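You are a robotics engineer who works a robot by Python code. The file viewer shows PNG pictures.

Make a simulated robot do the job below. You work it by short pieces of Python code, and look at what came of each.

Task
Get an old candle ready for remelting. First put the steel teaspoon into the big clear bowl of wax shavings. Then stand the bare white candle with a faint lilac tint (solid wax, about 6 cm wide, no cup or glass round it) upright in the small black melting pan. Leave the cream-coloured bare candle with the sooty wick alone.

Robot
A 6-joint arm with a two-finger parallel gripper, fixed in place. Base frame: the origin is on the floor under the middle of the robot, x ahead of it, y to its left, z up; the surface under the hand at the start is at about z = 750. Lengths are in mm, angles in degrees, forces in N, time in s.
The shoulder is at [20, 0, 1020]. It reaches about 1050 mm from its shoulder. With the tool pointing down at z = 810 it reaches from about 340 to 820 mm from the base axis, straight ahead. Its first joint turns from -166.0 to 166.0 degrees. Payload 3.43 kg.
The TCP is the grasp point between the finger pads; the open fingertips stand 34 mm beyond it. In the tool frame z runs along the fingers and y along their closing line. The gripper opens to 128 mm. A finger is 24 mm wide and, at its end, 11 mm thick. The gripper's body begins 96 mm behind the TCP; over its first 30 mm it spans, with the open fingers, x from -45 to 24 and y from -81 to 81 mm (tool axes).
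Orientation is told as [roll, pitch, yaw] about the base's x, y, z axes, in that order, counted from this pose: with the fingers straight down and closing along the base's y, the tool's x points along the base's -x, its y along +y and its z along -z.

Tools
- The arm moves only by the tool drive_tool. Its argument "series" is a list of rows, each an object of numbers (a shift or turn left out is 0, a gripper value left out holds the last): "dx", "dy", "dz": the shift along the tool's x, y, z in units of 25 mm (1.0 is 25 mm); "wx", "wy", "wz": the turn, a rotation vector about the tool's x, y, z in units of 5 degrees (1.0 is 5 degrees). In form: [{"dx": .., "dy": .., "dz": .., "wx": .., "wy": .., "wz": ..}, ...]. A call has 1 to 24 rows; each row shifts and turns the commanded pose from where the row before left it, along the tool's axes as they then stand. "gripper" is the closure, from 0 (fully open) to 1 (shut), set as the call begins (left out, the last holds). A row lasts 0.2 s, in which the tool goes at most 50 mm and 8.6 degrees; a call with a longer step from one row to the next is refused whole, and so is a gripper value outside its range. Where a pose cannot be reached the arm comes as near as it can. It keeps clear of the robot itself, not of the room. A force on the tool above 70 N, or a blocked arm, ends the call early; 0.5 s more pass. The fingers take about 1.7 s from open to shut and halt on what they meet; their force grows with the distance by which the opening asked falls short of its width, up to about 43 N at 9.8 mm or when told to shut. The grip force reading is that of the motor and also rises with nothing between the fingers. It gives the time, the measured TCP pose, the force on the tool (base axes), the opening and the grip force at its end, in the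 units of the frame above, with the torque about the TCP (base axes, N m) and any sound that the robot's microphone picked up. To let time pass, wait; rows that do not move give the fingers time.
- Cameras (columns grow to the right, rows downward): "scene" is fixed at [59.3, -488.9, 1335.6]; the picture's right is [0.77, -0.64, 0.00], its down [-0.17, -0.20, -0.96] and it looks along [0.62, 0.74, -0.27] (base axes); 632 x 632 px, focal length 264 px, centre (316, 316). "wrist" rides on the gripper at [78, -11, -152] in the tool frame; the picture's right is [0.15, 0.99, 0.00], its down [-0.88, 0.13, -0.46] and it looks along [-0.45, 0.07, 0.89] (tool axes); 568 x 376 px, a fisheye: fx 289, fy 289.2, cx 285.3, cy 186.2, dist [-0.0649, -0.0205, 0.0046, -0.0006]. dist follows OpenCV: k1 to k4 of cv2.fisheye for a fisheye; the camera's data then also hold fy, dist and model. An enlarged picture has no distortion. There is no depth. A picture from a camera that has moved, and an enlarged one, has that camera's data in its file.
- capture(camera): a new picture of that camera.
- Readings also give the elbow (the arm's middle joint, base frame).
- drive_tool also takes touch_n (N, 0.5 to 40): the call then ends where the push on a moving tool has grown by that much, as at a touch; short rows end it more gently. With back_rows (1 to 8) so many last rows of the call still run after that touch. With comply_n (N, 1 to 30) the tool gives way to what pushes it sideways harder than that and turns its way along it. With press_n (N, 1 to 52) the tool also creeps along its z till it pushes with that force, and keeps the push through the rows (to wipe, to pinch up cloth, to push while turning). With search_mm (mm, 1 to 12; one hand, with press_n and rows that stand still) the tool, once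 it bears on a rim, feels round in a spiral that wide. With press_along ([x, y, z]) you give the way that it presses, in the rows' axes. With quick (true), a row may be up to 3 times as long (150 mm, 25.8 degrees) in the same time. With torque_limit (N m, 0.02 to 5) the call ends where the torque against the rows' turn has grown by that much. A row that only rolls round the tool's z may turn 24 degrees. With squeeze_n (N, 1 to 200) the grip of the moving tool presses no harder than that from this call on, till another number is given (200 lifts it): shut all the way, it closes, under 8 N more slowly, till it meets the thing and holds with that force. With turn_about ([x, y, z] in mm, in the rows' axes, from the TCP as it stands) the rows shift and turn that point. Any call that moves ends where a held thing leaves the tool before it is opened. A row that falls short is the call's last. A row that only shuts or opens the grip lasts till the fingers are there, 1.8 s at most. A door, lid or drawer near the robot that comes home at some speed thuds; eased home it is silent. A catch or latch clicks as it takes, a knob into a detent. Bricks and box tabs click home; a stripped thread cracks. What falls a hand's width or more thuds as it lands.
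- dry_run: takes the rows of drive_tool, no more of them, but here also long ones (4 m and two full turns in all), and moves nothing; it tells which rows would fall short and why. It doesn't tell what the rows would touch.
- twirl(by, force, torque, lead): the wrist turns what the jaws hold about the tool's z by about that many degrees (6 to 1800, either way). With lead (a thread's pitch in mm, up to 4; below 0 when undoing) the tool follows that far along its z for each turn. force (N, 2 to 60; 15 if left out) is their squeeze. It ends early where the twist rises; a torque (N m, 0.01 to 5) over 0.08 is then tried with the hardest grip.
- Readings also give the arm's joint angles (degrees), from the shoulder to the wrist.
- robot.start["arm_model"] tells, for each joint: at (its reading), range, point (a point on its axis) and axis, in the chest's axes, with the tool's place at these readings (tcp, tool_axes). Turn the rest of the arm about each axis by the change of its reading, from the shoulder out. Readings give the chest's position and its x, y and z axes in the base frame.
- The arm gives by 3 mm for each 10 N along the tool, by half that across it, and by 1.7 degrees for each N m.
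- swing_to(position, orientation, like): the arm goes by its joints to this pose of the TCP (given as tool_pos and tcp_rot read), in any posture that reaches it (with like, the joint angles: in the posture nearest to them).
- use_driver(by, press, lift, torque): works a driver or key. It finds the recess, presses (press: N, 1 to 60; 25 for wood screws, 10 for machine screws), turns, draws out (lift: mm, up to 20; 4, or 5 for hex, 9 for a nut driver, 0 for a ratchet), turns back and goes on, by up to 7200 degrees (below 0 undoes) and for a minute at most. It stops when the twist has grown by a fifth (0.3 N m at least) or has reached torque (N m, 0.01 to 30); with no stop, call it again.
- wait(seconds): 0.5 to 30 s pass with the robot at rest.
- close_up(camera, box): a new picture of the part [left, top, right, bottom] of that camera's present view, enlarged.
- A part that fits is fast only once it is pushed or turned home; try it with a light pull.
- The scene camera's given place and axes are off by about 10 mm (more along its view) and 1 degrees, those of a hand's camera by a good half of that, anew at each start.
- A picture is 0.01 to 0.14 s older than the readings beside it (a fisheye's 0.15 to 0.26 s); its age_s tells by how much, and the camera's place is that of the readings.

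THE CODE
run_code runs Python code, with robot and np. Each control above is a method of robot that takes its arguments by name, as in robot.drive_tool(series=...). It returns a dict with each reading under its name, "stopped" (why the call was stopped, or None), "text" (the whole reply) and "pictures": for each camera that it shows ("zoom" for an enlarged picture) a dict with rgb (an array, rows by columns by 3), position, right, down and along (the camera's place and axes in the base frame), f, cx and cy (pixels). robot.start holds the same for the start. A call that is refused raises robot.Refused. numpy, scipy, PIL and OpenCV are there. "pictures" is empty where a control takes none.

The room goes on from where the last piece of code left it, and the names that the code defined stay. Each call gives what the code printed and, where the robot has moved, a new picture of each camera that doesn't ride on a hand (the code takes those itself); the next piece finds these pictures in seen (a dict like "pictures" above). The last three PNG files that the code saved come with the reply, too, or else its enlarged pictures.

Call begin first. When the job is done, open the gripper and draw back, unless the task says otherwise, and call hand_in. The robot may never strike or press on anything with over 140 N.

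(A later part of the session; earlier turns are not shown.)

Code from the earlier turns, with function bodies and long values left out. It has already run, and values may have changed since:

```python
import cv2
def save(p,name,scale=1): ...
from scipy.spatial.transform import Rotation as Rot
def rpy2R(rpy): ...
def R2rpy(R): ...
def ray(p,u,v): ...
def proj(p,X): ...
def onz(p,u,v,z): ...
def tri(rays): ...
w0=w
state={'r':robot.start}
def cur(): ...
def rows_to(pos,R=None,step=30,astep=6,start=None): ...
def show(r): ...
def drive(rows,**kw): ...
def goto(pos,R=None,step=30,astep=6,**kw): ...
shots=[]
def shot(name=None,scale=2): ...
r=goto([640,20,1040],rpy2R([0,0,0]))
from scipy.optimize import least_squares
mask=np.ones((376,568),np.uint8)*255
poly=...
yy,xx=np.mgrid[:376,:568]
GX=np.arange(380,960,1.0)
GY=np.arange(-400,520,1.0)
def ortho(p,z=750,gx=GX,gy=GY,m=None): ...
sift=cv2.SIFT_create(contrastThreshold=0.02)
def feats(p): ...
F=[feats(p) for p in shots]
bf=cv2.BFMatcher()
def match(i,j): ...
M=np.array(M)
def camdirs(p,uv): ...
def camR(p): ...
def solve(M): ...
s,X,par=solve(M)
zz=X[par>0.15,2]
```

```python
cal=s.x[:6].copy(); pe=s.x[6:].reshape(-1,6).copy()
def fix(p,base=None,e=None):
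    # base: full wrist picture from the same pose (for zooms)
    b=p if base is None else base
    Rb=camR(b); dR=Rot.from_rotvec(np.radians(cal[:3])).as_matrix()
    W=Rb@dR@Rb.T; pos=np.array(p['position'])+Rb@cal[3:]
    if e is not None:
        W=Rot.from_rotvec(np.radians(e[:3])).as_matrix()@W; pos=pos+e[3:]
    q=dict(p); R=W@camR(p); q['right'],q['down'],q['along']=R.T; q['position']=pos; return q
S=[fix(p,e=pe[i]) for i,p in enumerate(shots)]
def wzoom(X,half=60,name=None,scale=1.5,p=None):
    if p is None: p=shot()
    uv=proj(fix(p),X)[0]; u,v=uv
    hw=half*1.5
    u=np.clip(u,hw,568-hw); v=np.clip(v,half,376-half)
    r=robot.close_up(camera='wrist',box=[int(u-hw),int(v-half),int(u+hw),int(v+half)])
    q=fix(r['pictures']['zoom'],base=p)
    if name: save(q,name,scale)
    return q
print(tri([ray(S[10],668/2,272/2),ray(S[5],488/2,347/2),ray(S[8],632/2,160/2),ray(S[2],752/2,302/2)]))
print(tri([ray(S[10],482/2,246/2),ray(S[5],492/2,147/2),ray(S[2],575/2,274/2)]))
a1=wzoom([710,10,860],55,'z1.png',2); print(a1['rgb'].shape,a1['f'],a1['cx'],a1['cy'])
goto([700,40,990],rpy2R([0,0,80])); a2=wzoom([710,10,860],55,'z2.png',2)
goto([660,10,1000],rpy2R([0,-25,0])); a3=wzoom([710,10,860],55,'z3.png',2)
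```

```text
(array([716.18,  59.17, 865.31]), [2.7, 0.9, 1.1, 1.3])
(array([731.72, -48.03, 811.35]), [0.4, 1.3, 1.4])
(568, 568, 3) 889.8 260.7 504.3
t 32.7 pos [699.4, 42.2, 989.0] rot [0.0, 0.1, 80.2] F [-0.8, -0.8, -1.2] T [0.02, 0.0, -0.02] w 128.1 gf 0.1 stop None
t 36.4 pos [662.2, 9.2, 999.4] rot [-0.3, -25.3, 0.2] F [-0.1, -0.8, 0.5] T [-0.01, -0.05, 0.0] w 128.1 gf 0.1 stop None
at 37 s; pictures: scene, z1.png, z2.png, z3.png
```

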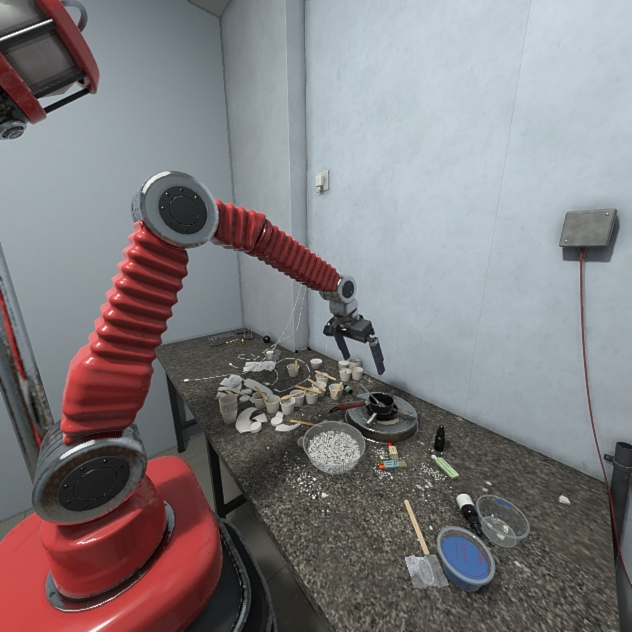

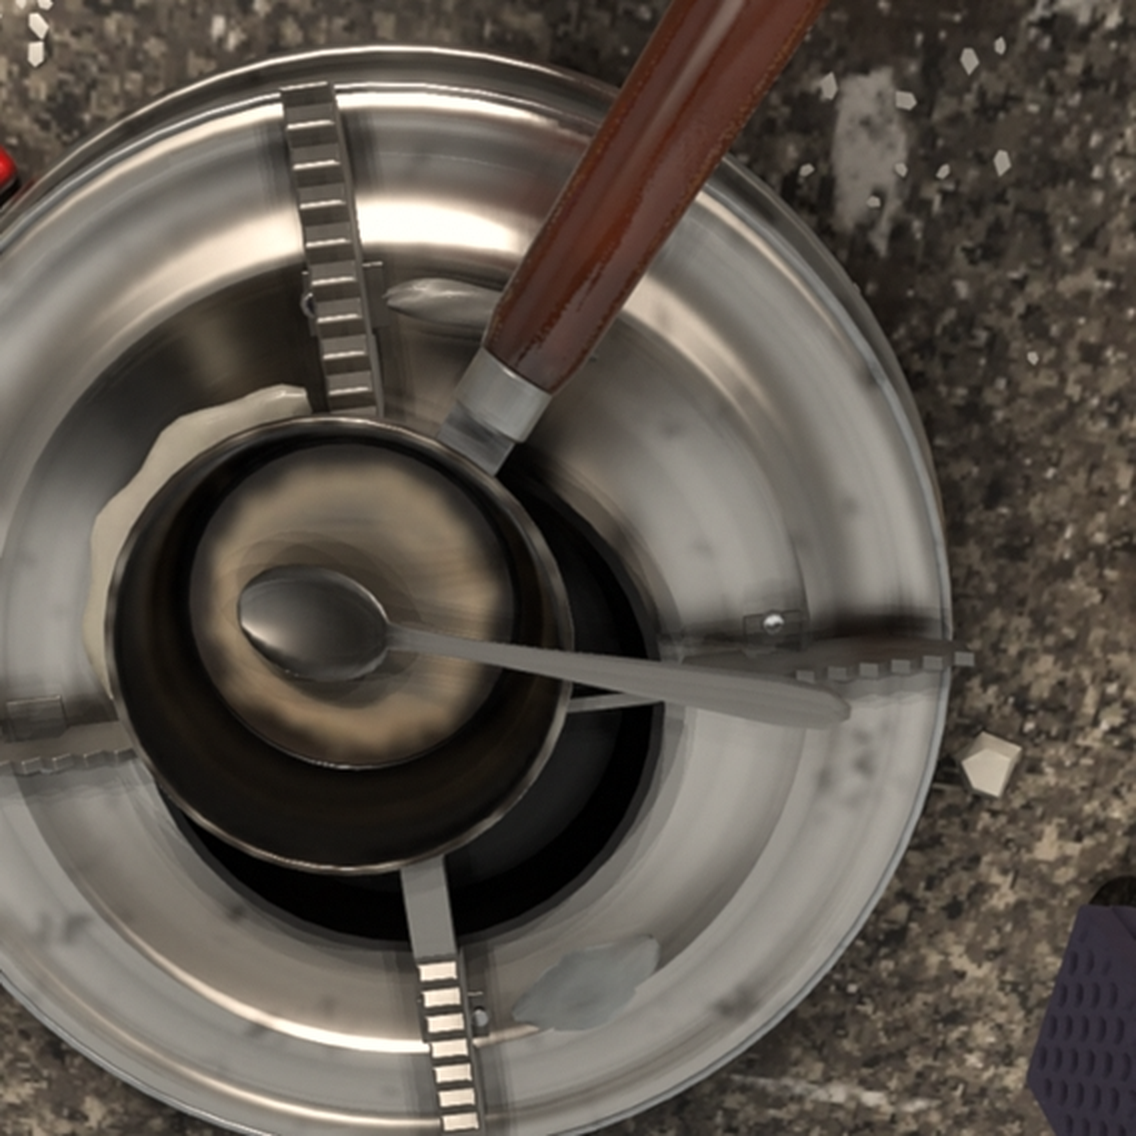

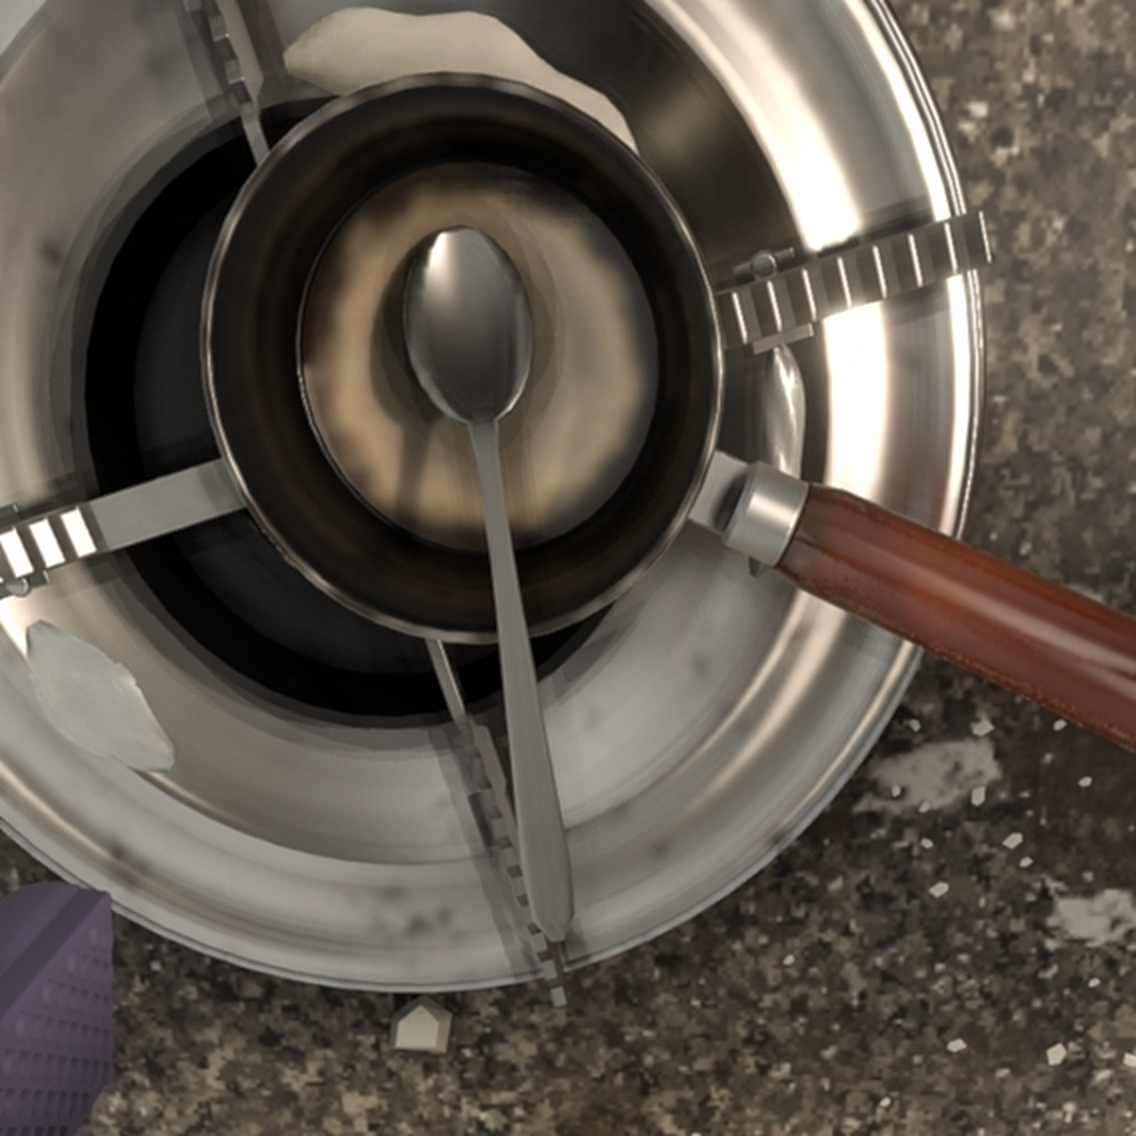

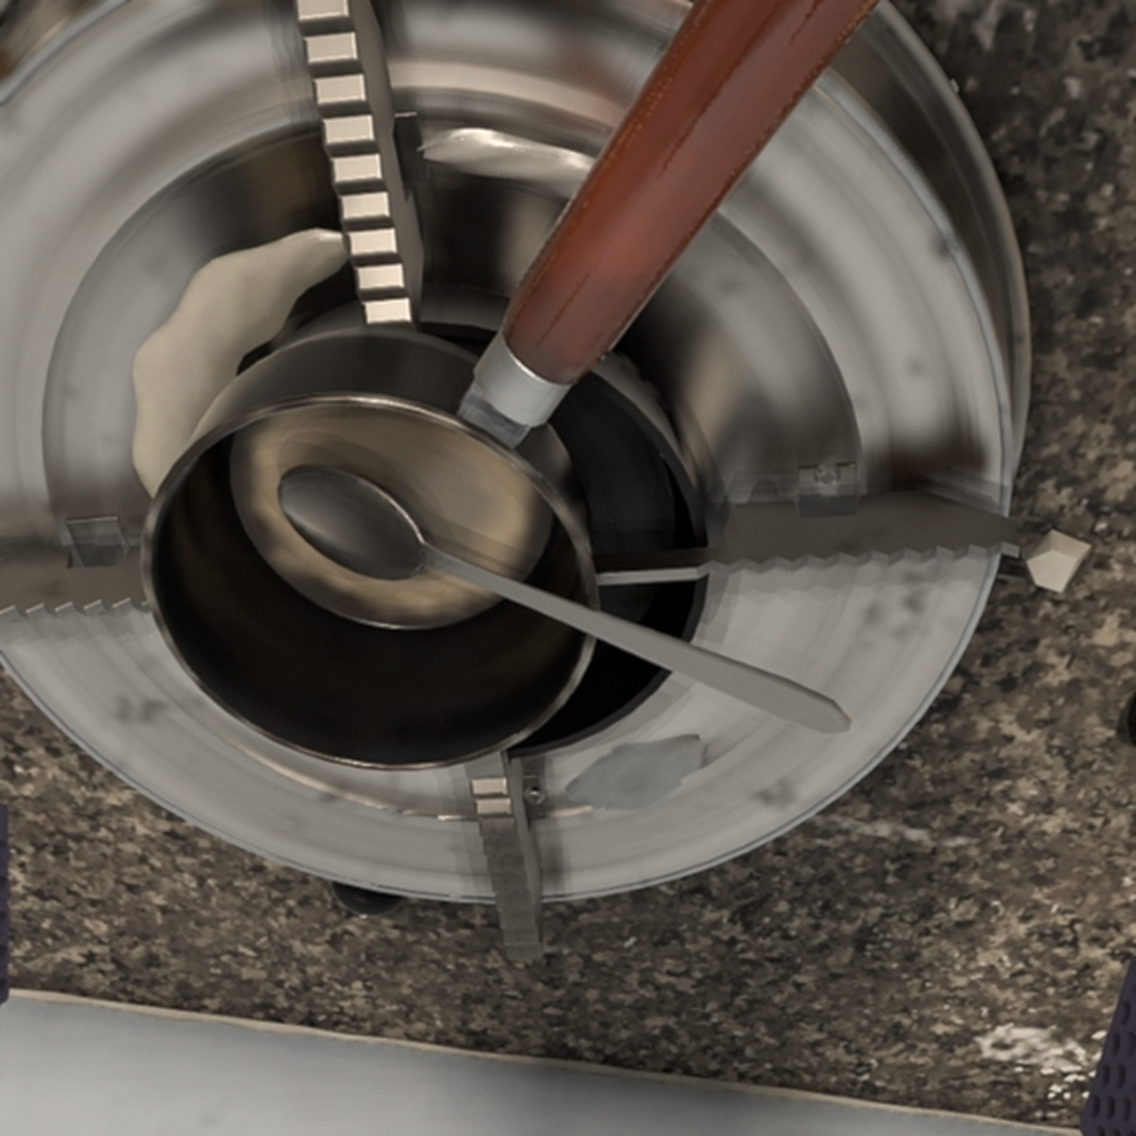

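```python
def T(*a): return tri([ray(p,u/2,v/2) for p,u,v in a])
tipH=T((a1,850,710),(a2,555,939),(a3,850,724)); print('handle tip',tipH)
neck=T((a1,388,637),(a2,483,421),(a3,425,556)); print('neck',neck)
tipB=T((a1,238,612),(a2,462,227),(a3,280,485)); print('bowl tip',tipB)
def fitcircle(obs,x0):
    def f(x):
        out=[]
        for p,pts,sc in obs:
            for u,v in pts:
                P=onz(p,u/sc,v/sc,x[2]); out.append(np.hypot(P[0]-x[0],P[1]-x[1])-x[3])
        return out
    s=least_squares(f,x0); return s.x,np.abs(s.fun).max()
rim=fitcircle([(a1,[(108,640),(340,419),(571,650),(340,869),(170,488),(180,800),(510,805)],2),(a2,[(204,360),(460,74),(721,370),(470,639),(290,560),(640,160)],2),(a3,[(146,570),(350,398),(596,600),(400,767),(220,700),(540,480)],2)],[720,-25,850,42]); print('rim',rim)
floor=fitcircle([(a1,[(192,600),(350,446),(513,610),(355,768)],2),(a2,[(300,360),(480,163),(659,360),(480,551)],2),(a3,[(231,460),(400,628),(550,520)],2)],[720,-25,810,32]); print('floor',floor)
bowl=fitcircle([(S[3],[(550,90),(680,221),(803,100),(600,187),(760,190)],2),(S[5],[(716,225),(820,104),(925,210),(815,337)],2),(S[8],[(200,240),(295,145),(402,260)],2),(S[1],[(379,40),(505,141),(636,25)],2),(S[0],[(221,110),(305,200),(428,60)],2)],[500,-40,820,90]); print('bowl',bowl)
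for q in [(a1,571,664),(a2,513,636),(a3,595,622)]: print(onz(q[0],q[1]/2,q[2]/2,rim[0][2]+1))
for q in [[(a2,519,880),(a2,570,880)],[(a2,500,640),(a2,527,635)],[(a2,508,760),(a2,552,760)]]:
    print([onz(t[0],t[1]/2,t[2]/2,860) for t in q])
```

```text
handle tip (array([717.85,  60.5 , 868.13]), [0.7, 0.4, 0.4])
neck (array([728.09, -18.23, 826.96]), [0.6, 0.1, 0.7])
bowl tip (array([731.76, -48.32, 807.9 ]), [1.0, 0.6, 0.4])
rim (array([729.38, -26.14, 840.68,  41.56]), np.float64(0.6629053441914436))
floor (array([729.51, -26.2 , 809.02,  31.65]), np.float64(0.43556400454759725))
bowl (array([500.29, -38.83, 808.75,  85.77]), np.float64(2.8923269519904125))
[723.86  14.67 841.68]
[724.19  14.97 841.68]
[725.73  15.53 841.68]
[array([724.37,  52.69, 860.  ]), array([715.56,  52.93, 860.  ])]
[array([724.9 ,  12.12, 860.  ]), array([720.48,  11.44, 860.  ])]
[array([724.89,  31.75, 860.  ]), array([717.54,  31.94, 860.  ])]
at 37 s; pictures: none, as the robot has not moved
```

```python
rr=np.hypot(X[:,0]-500,X[:,1]+39)
for a in range(0,80,10):
    m=(rr>=a)&(rr<a+10)&(par>0.15); 
    if m.sum(): print(a,m.sum(),np.percentile(X[m,2],[10,50,90]))
h=tipH[0]-neck[0]; h/=np.linalg.norm(h)
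xt=-h; yt=np.cross([0,0,-1.],xt); yt/=np.linalg.norm(yt); zt=np.cross(xt,yt)
Rs=np.stack([xt,yt,zt],1); print(Rs,R2rpy(Rs))
G=tipH[0]-h*24   # point on handle
tcpS=G-zt*(34-8); print(G,tcpS)
pre=tcpS-zt*50
print(robot.dry_run(series=rows_to(pre,Rs,step=300,astep=30))['text'])
goto([700,10,1000],rpy2R([0,0,60]),gripper=0.72)
goto(pre,Rs)
p=shot('w1.png'); b1=wzoom(G,60,'z1.png',2,p=p)
r=robot.close_up(camera="scene",box=[325,345,425,445]); save(r['pictures']['zoom'],'z2.png',1.5)
```

```text
0 1 [788.66 788.66 788.66]
10 4 [780.75 781.13 782.84]
20 5 [782.4  784.27 788.85]
30 23 [781.58 783.8  785.26]
40 7 [780.48 782.74 788.17]
50 31 [778.64 783.57 786.48]
60 45 [780.54 783.4  786.06]
70 63 [779.36 782.57 785.91]
[[ 0.11 -0.99 -0.06]
 [-0.88 -0.13  0.46]
 [-0.46 -0.   -0.89]] [  0.   -27.41  97.41]
[720.6   39.37 857.08] [722.15  27.5  880.16]
every row is in reach
t 39.6 pos [698.0, 9.9, 999.8] rot [0.5, -0.3, 59.8] F [0.0, 0.1, -0.1] T [0.01, 0.01, 0.0] w 35.8 gf 0.1 stop None
t 41.8 pos [726.5, 4.1, 926.8] rot [0.0, -27.1, 97.5] F [-0.1, 0.1, -0.5] T [0.01, 0.02, 0.01] w 35.8 gf 0.0 stop None
at 42 s; pictures: scene, w1.png, z1.png, z2.png
```

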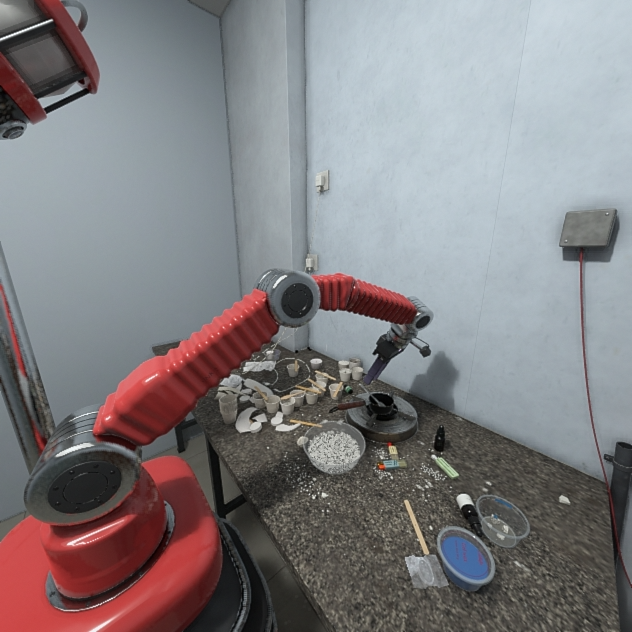

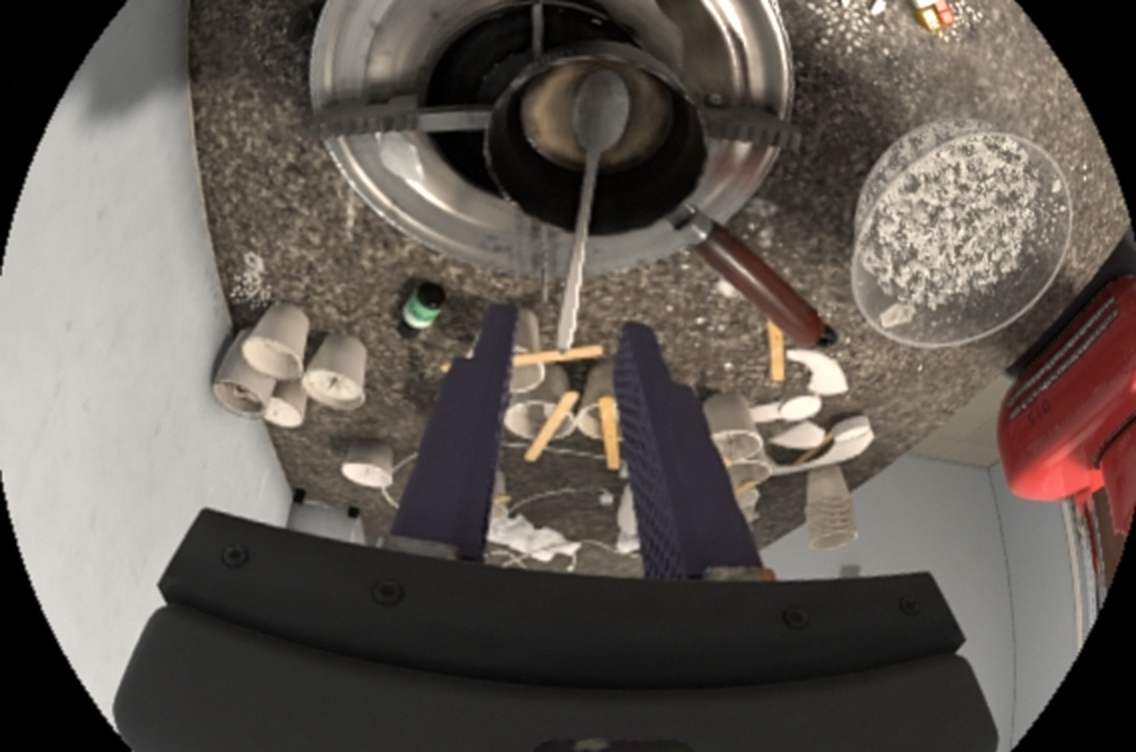

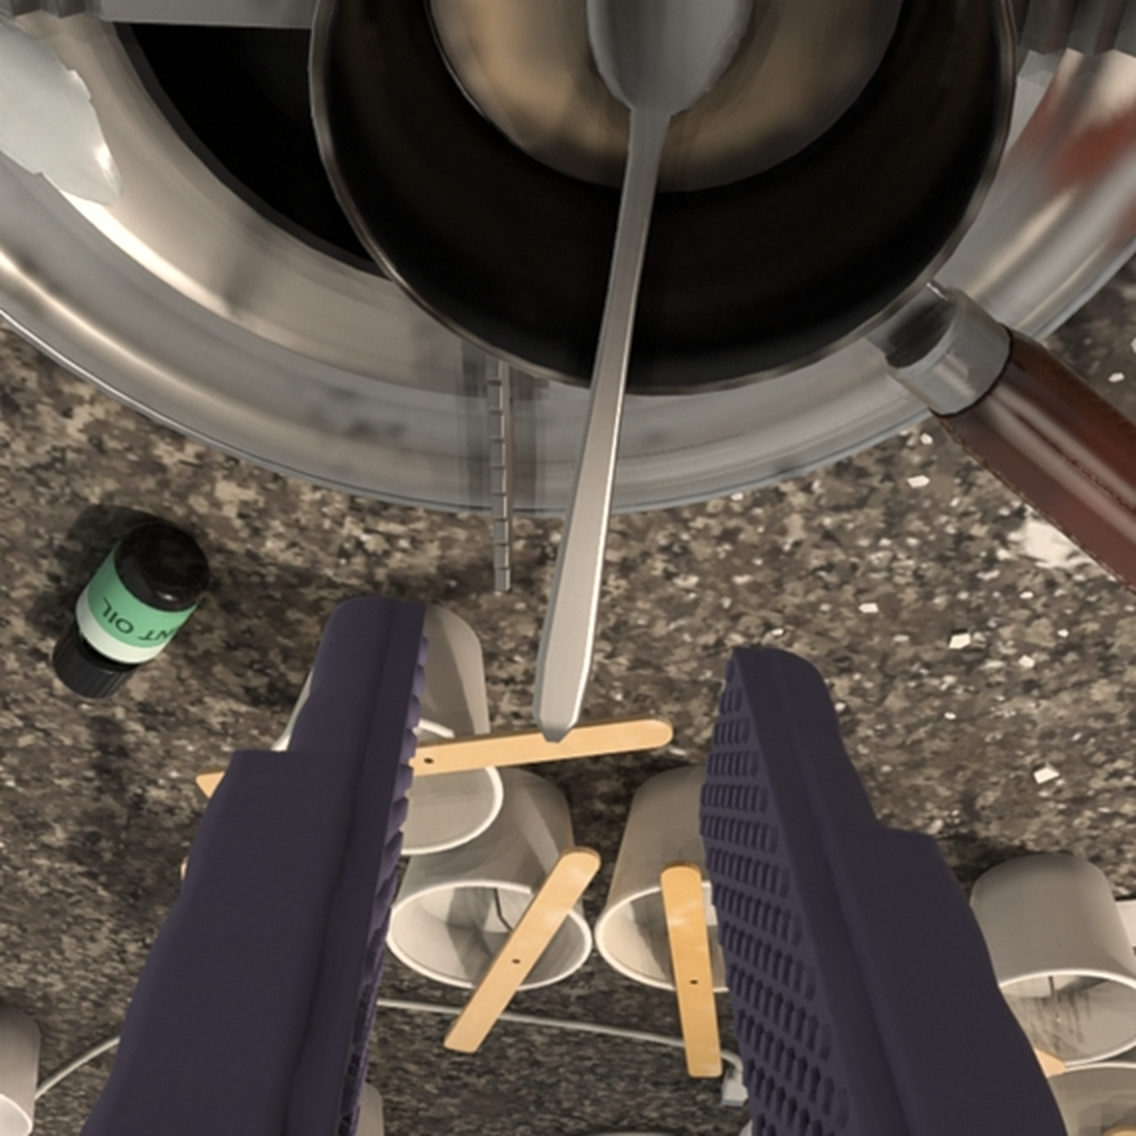

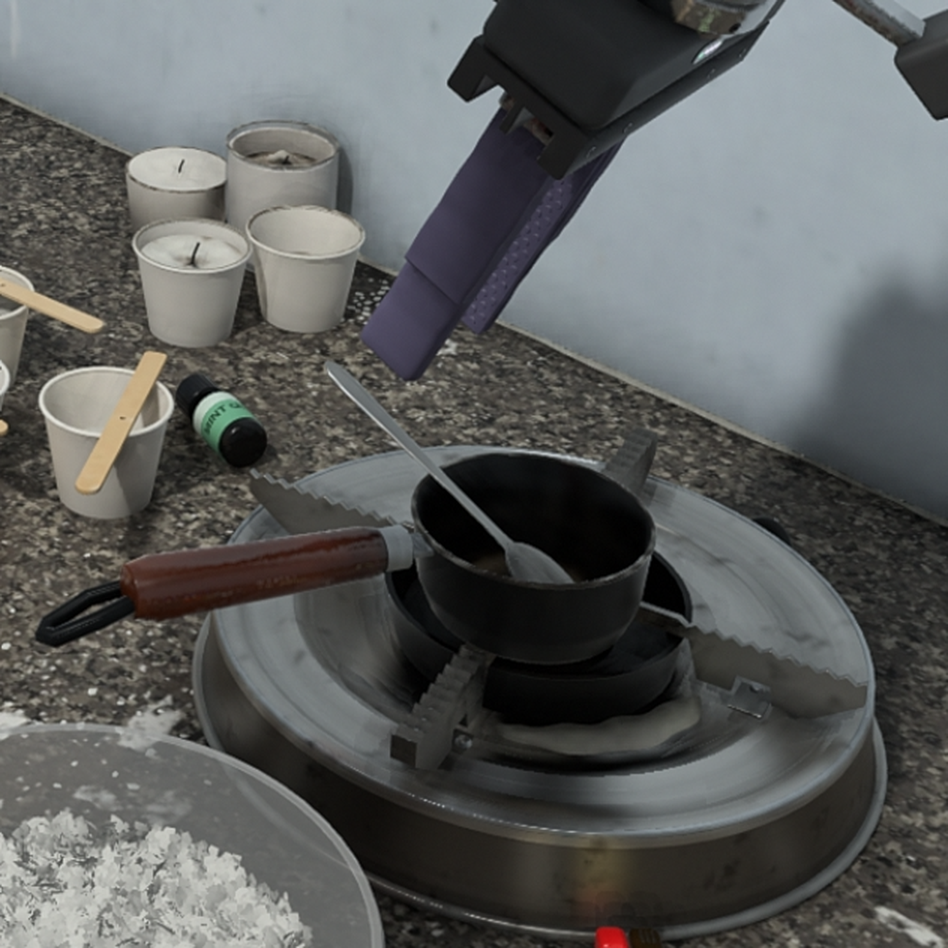

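```python
def toolpt(p,v): return p['tool'][0]+p['tool'][1]@np.array(v,float)
print(proj(b1,[toolpt(p,[12,-17.9,34]),toolpt(p,[12,17.9,34]),toolpt(p,[-12,17.9,34]),tipH[0],neck[0],G])*2)
tipH=T((a1,850,710),(a2,555,939),(a3,850,724),(b1,555,740)); print('handle tip',tipH)
neck=T((a1,388,637),(a2,483,421),(a3,425,556),(b1,651,113)); print('neck',neck)
goto(tcpS-zt*15,Rs,step=10,touch_n=4)
goto(tcpS+zt*1,Rs,step=5,touch_n=4)
p=shot('w1.png'); b2=wzoom(G,45,'z1.png',2,p=p)
r=robot.close_up(camera="scene",box=[335,360,410,435]); save(r['pictures']['zoom'],'z2.png',1.5)
print(p['tool'][1].T@(G-p['tool'][0]))
```

```text
[[433.76 605.01]
 [726.9  645.61]
 [690.64 818.05]
 [547.33 737.97]
 [646.8  121.54]
 [570.87 592.09]]
handle tip (array([717.38,  60.22, 868.76]), [0.5, 0.8, 0.5, 0.7])
neck (array([728.18, -18.4 , 826.23]), [0.4, 0.2, 0.9, 0.7])
t 44.3 pos [722.0, 22.4, 892.3] rot [0.0, -27.1, 97.4] F [-0.5, -0.2, 0.4] T [-0.01, -0.01, 0.0] w 35.8 gf 0.0 stop None
t 45.4 pos [722.7, 25.8, 880.3] rot [0.0, -27.9, 97.5] F [0.4, -0.1, -0.6] T [0.03, -0.02, -0.01] w 35.8 gf 0.1 stop None
[-1.26  0.2  27.16]
at 46 s; pictures: scene, w1.png, z1.png, z2.png
```

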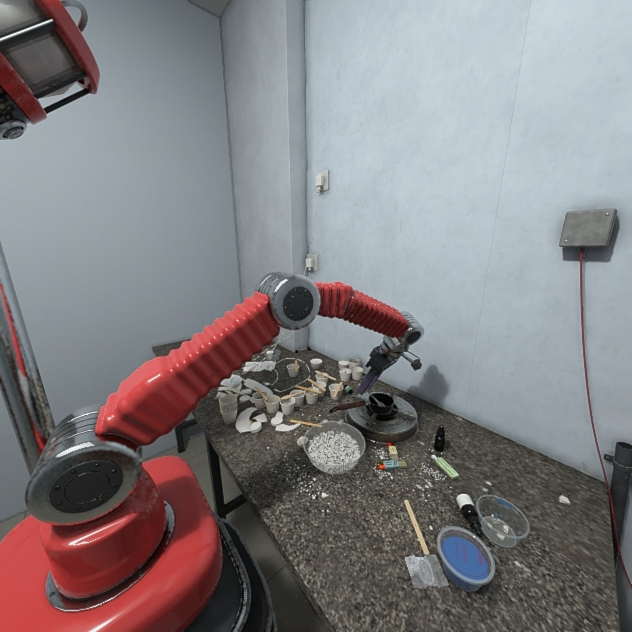

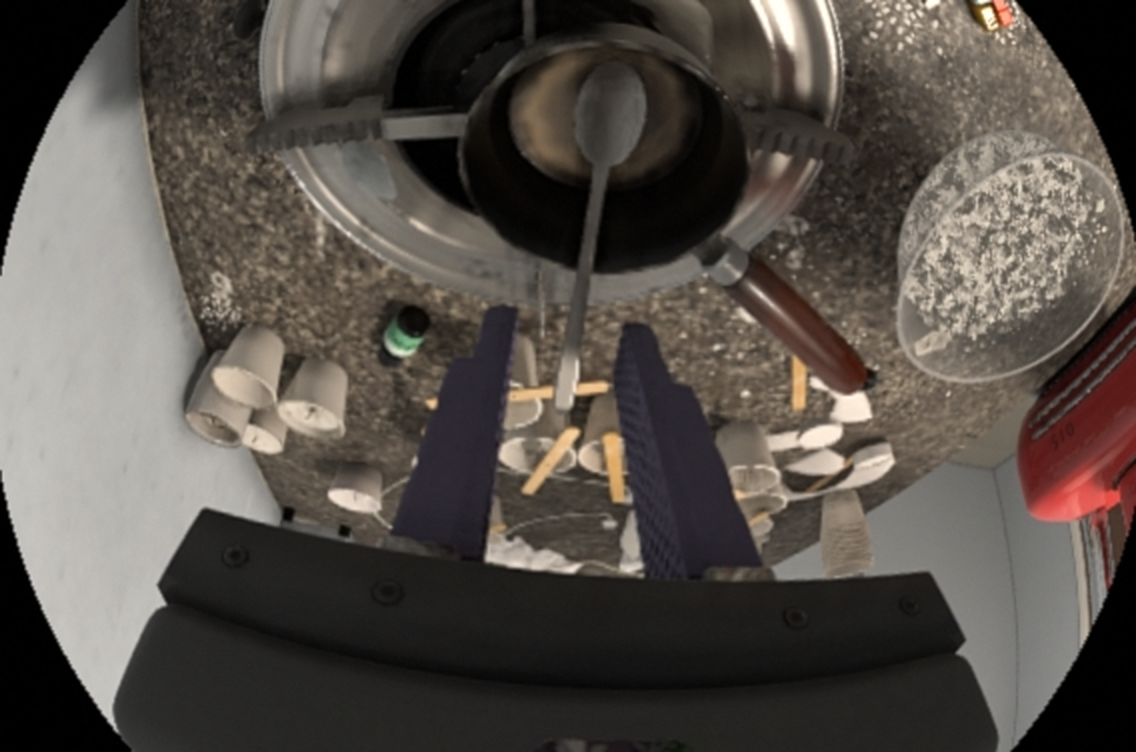

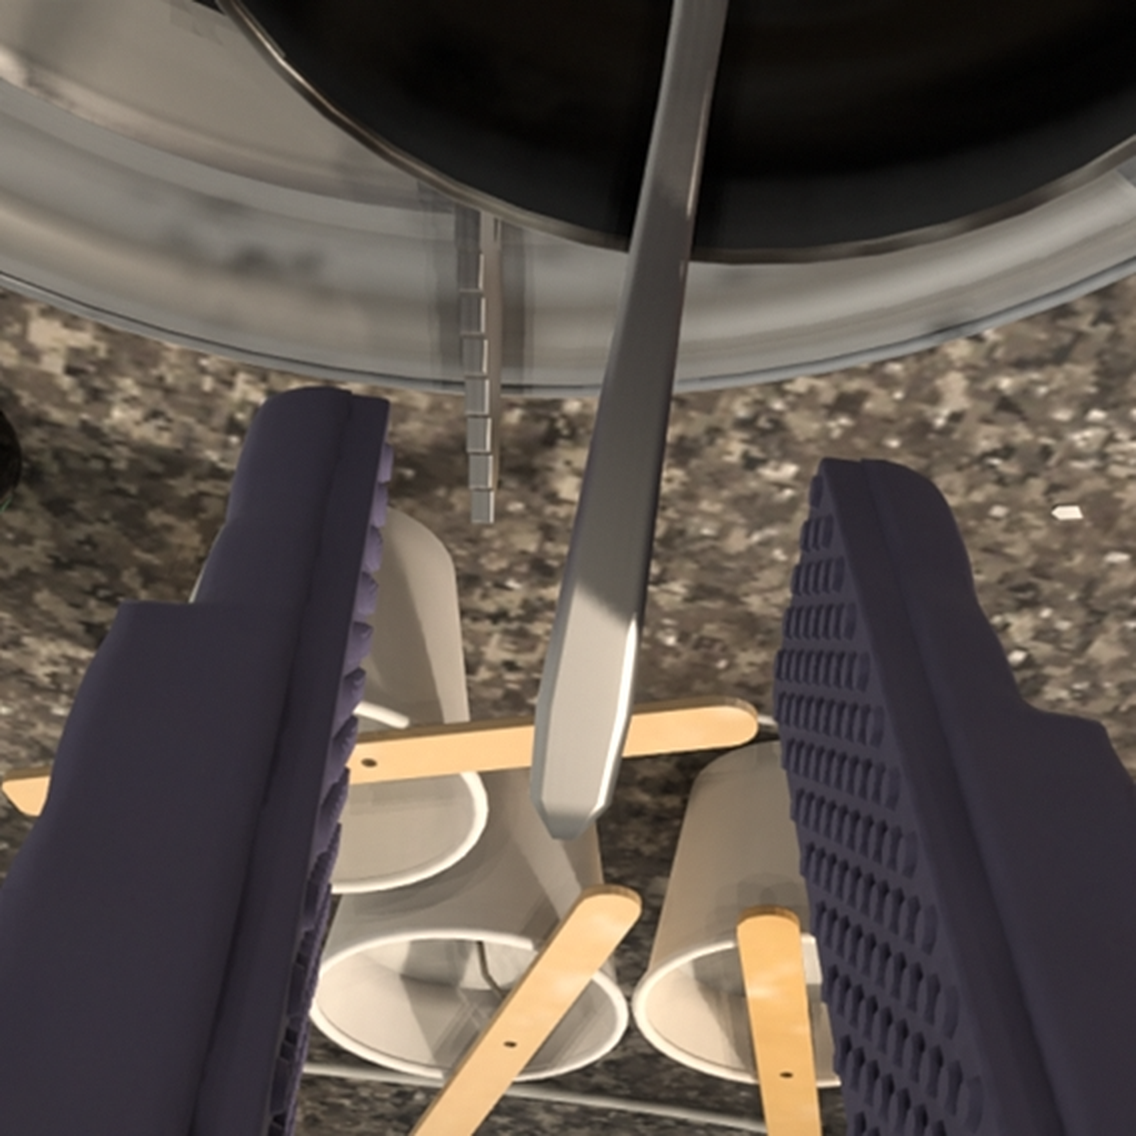

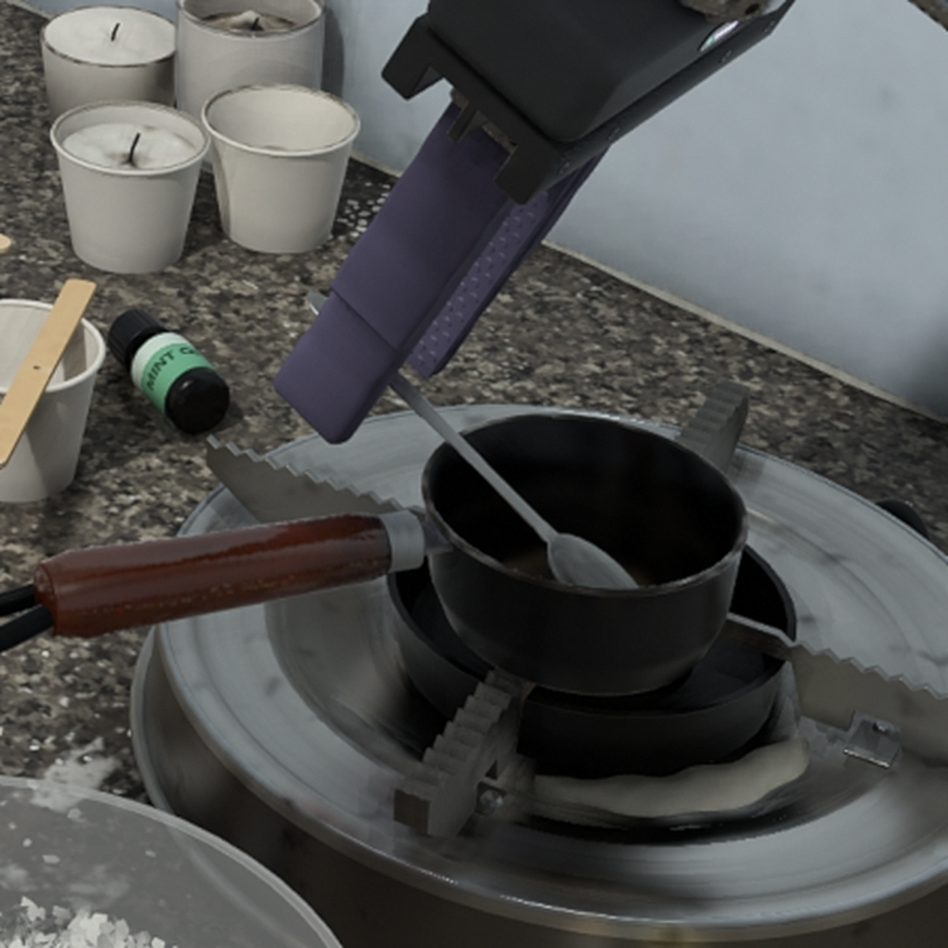

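```python
drive([dict(dz=2.5/25)])
drive([{}]*8,gripper=1.0,squeeze_n=30)
p=shot(); b3=wzoom(G+[0,-25,-10],70,'z1.png',1.5,p=p)
P,R=cur()
goto(P+[0,0,15],R,step=4)
p=shot(); b4=wzoom(G+[0,-25,5],70,'z2.png',1.5,p=p)
r=robot.close_up(camera="scene",box=[335,360,410,435]); save(r['pictures']['zoom'],'z3.png',1.5)
```

```text
t 46.5 pos [720.9, 28.1, 878.0] rot [0.0, -27.9, 97.5] F [0.4, 0.1, -0.1] T [0.02, 0.02, 0.01] w 35.8 gf 0.0 stop None
t 50.9 pos [720.9, 28.6, 878.0] rot [-0.1, -27.5, 97.6] F [0.2, 0.2, 0.0] T [0.01, -0.01, 0.01] w 6.9 gf 25.6 stop None
t 52.5 pos [723.2, 27.8, 892.2] rot [-0.1, -27.5, 97.6] F [0.3, -0.3, 0.2] T [0.03, -0.04, 0.02] w 6.9 gf 25.7 stop None
at 53 s; pictures: scene, z1.png, z2.png, z3.png
```

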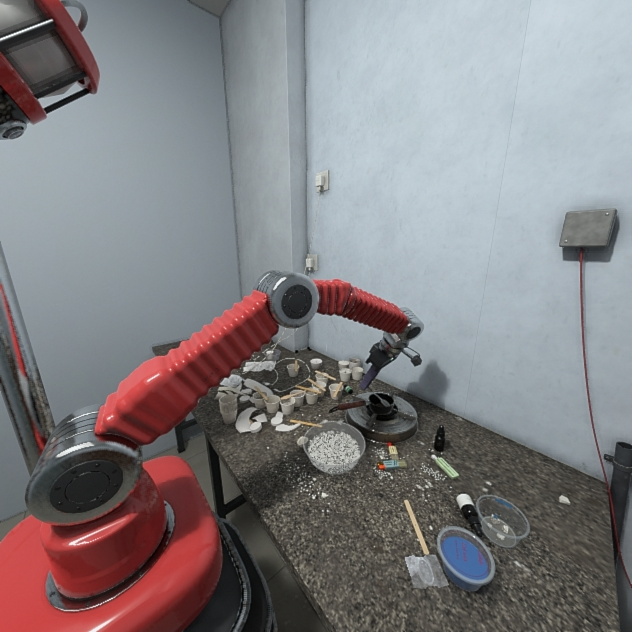

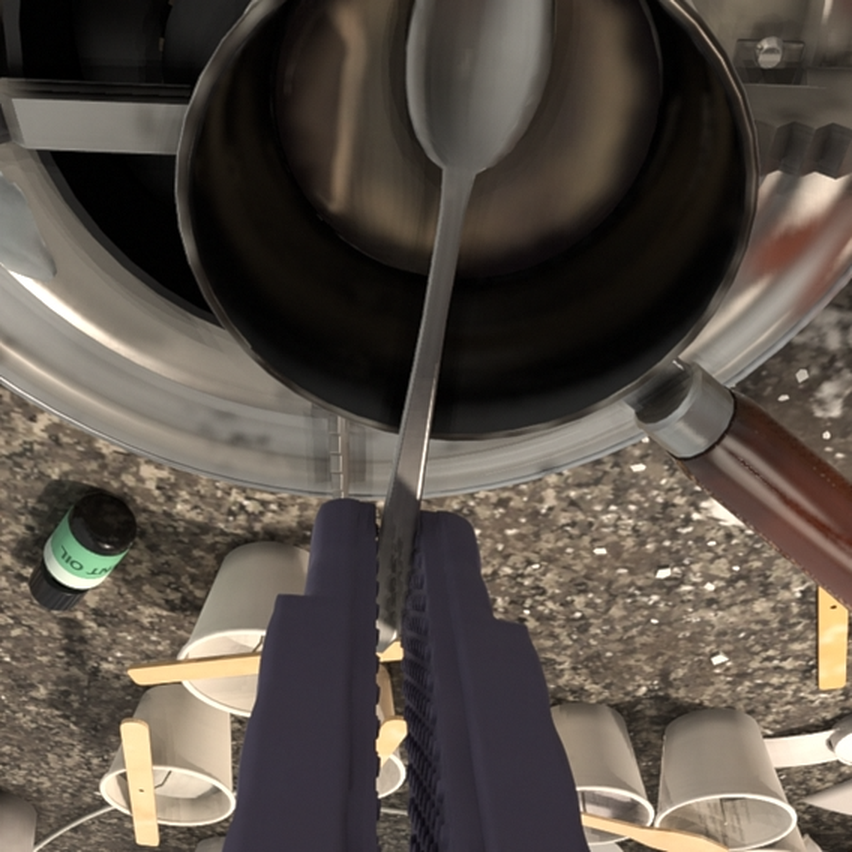

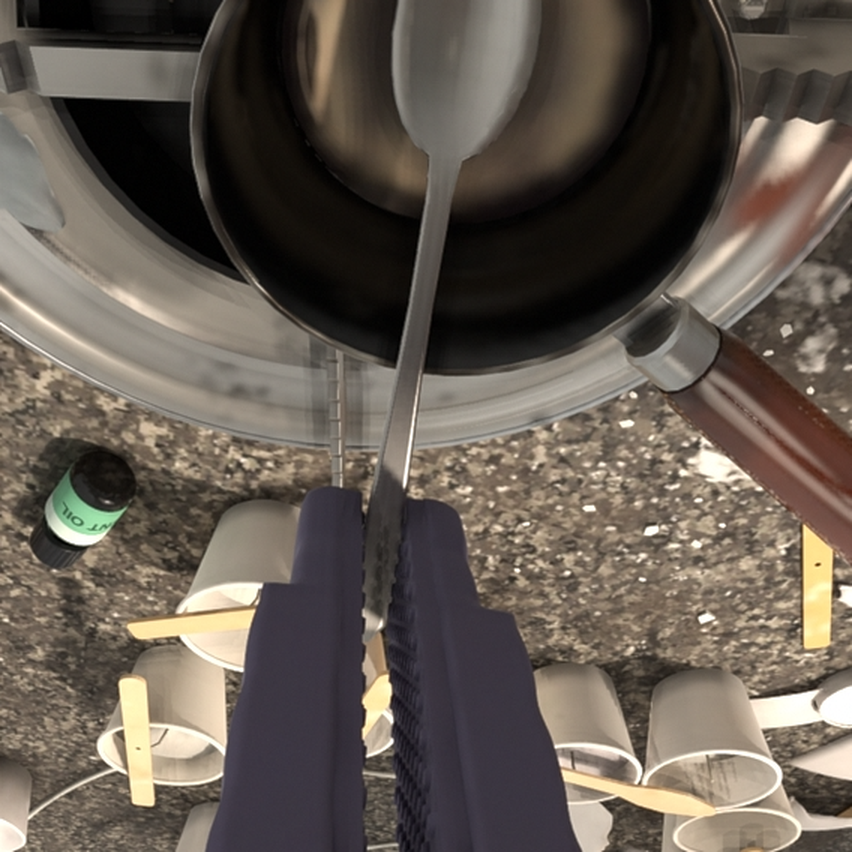

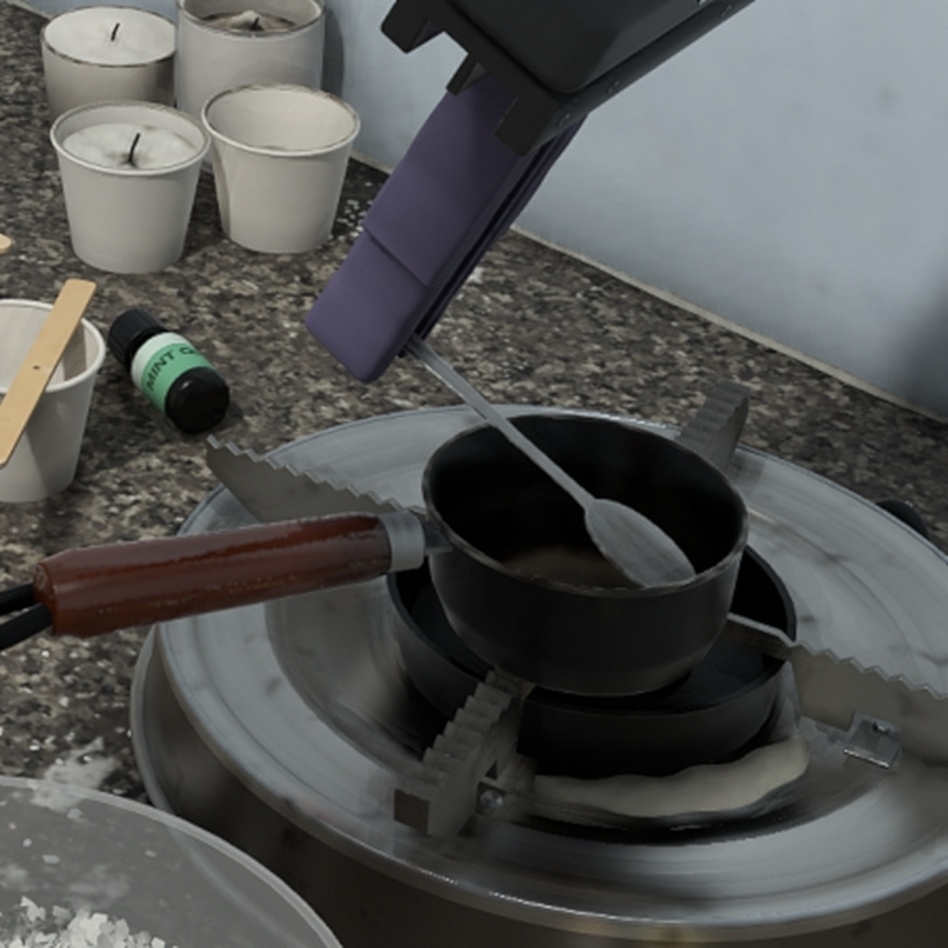

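```python
P,R=cur()
goto([P[0],P[1],965],R,step=12)
Rv=rpy2R([0,0,97.4])
goto([495,-1.5,930],Rv,step=20,astep=3)
p=shot('w1.png'); c1=wzoom([500,-39,790],80,'z1.png',2,p=p)
r=robot.close_up(camera="scene",box=[285,375,395,485]); save(r['pictures']['zoom'],'z3.png',1.5)
```

```text
t 54.9 pos [722.6, 25.7, 966.4] rot [0.2, -27.9, 97.4] F [-0.5, -0.3, -0.9] T [-0.01, -0.02, 0.02] w 6.9 gf 25.1 stop None
t 57.7 pos [494.8, -0.7, 929.1] rot [-0.2, 0.1, 97.5] F [0.0, 1.4, -0.6] T [-0.01, 0.01, -0.01] w 6.9 gf 24.9 stop None
at 58 s; pictures: scene, w1.png, z1.png, z3.png
```

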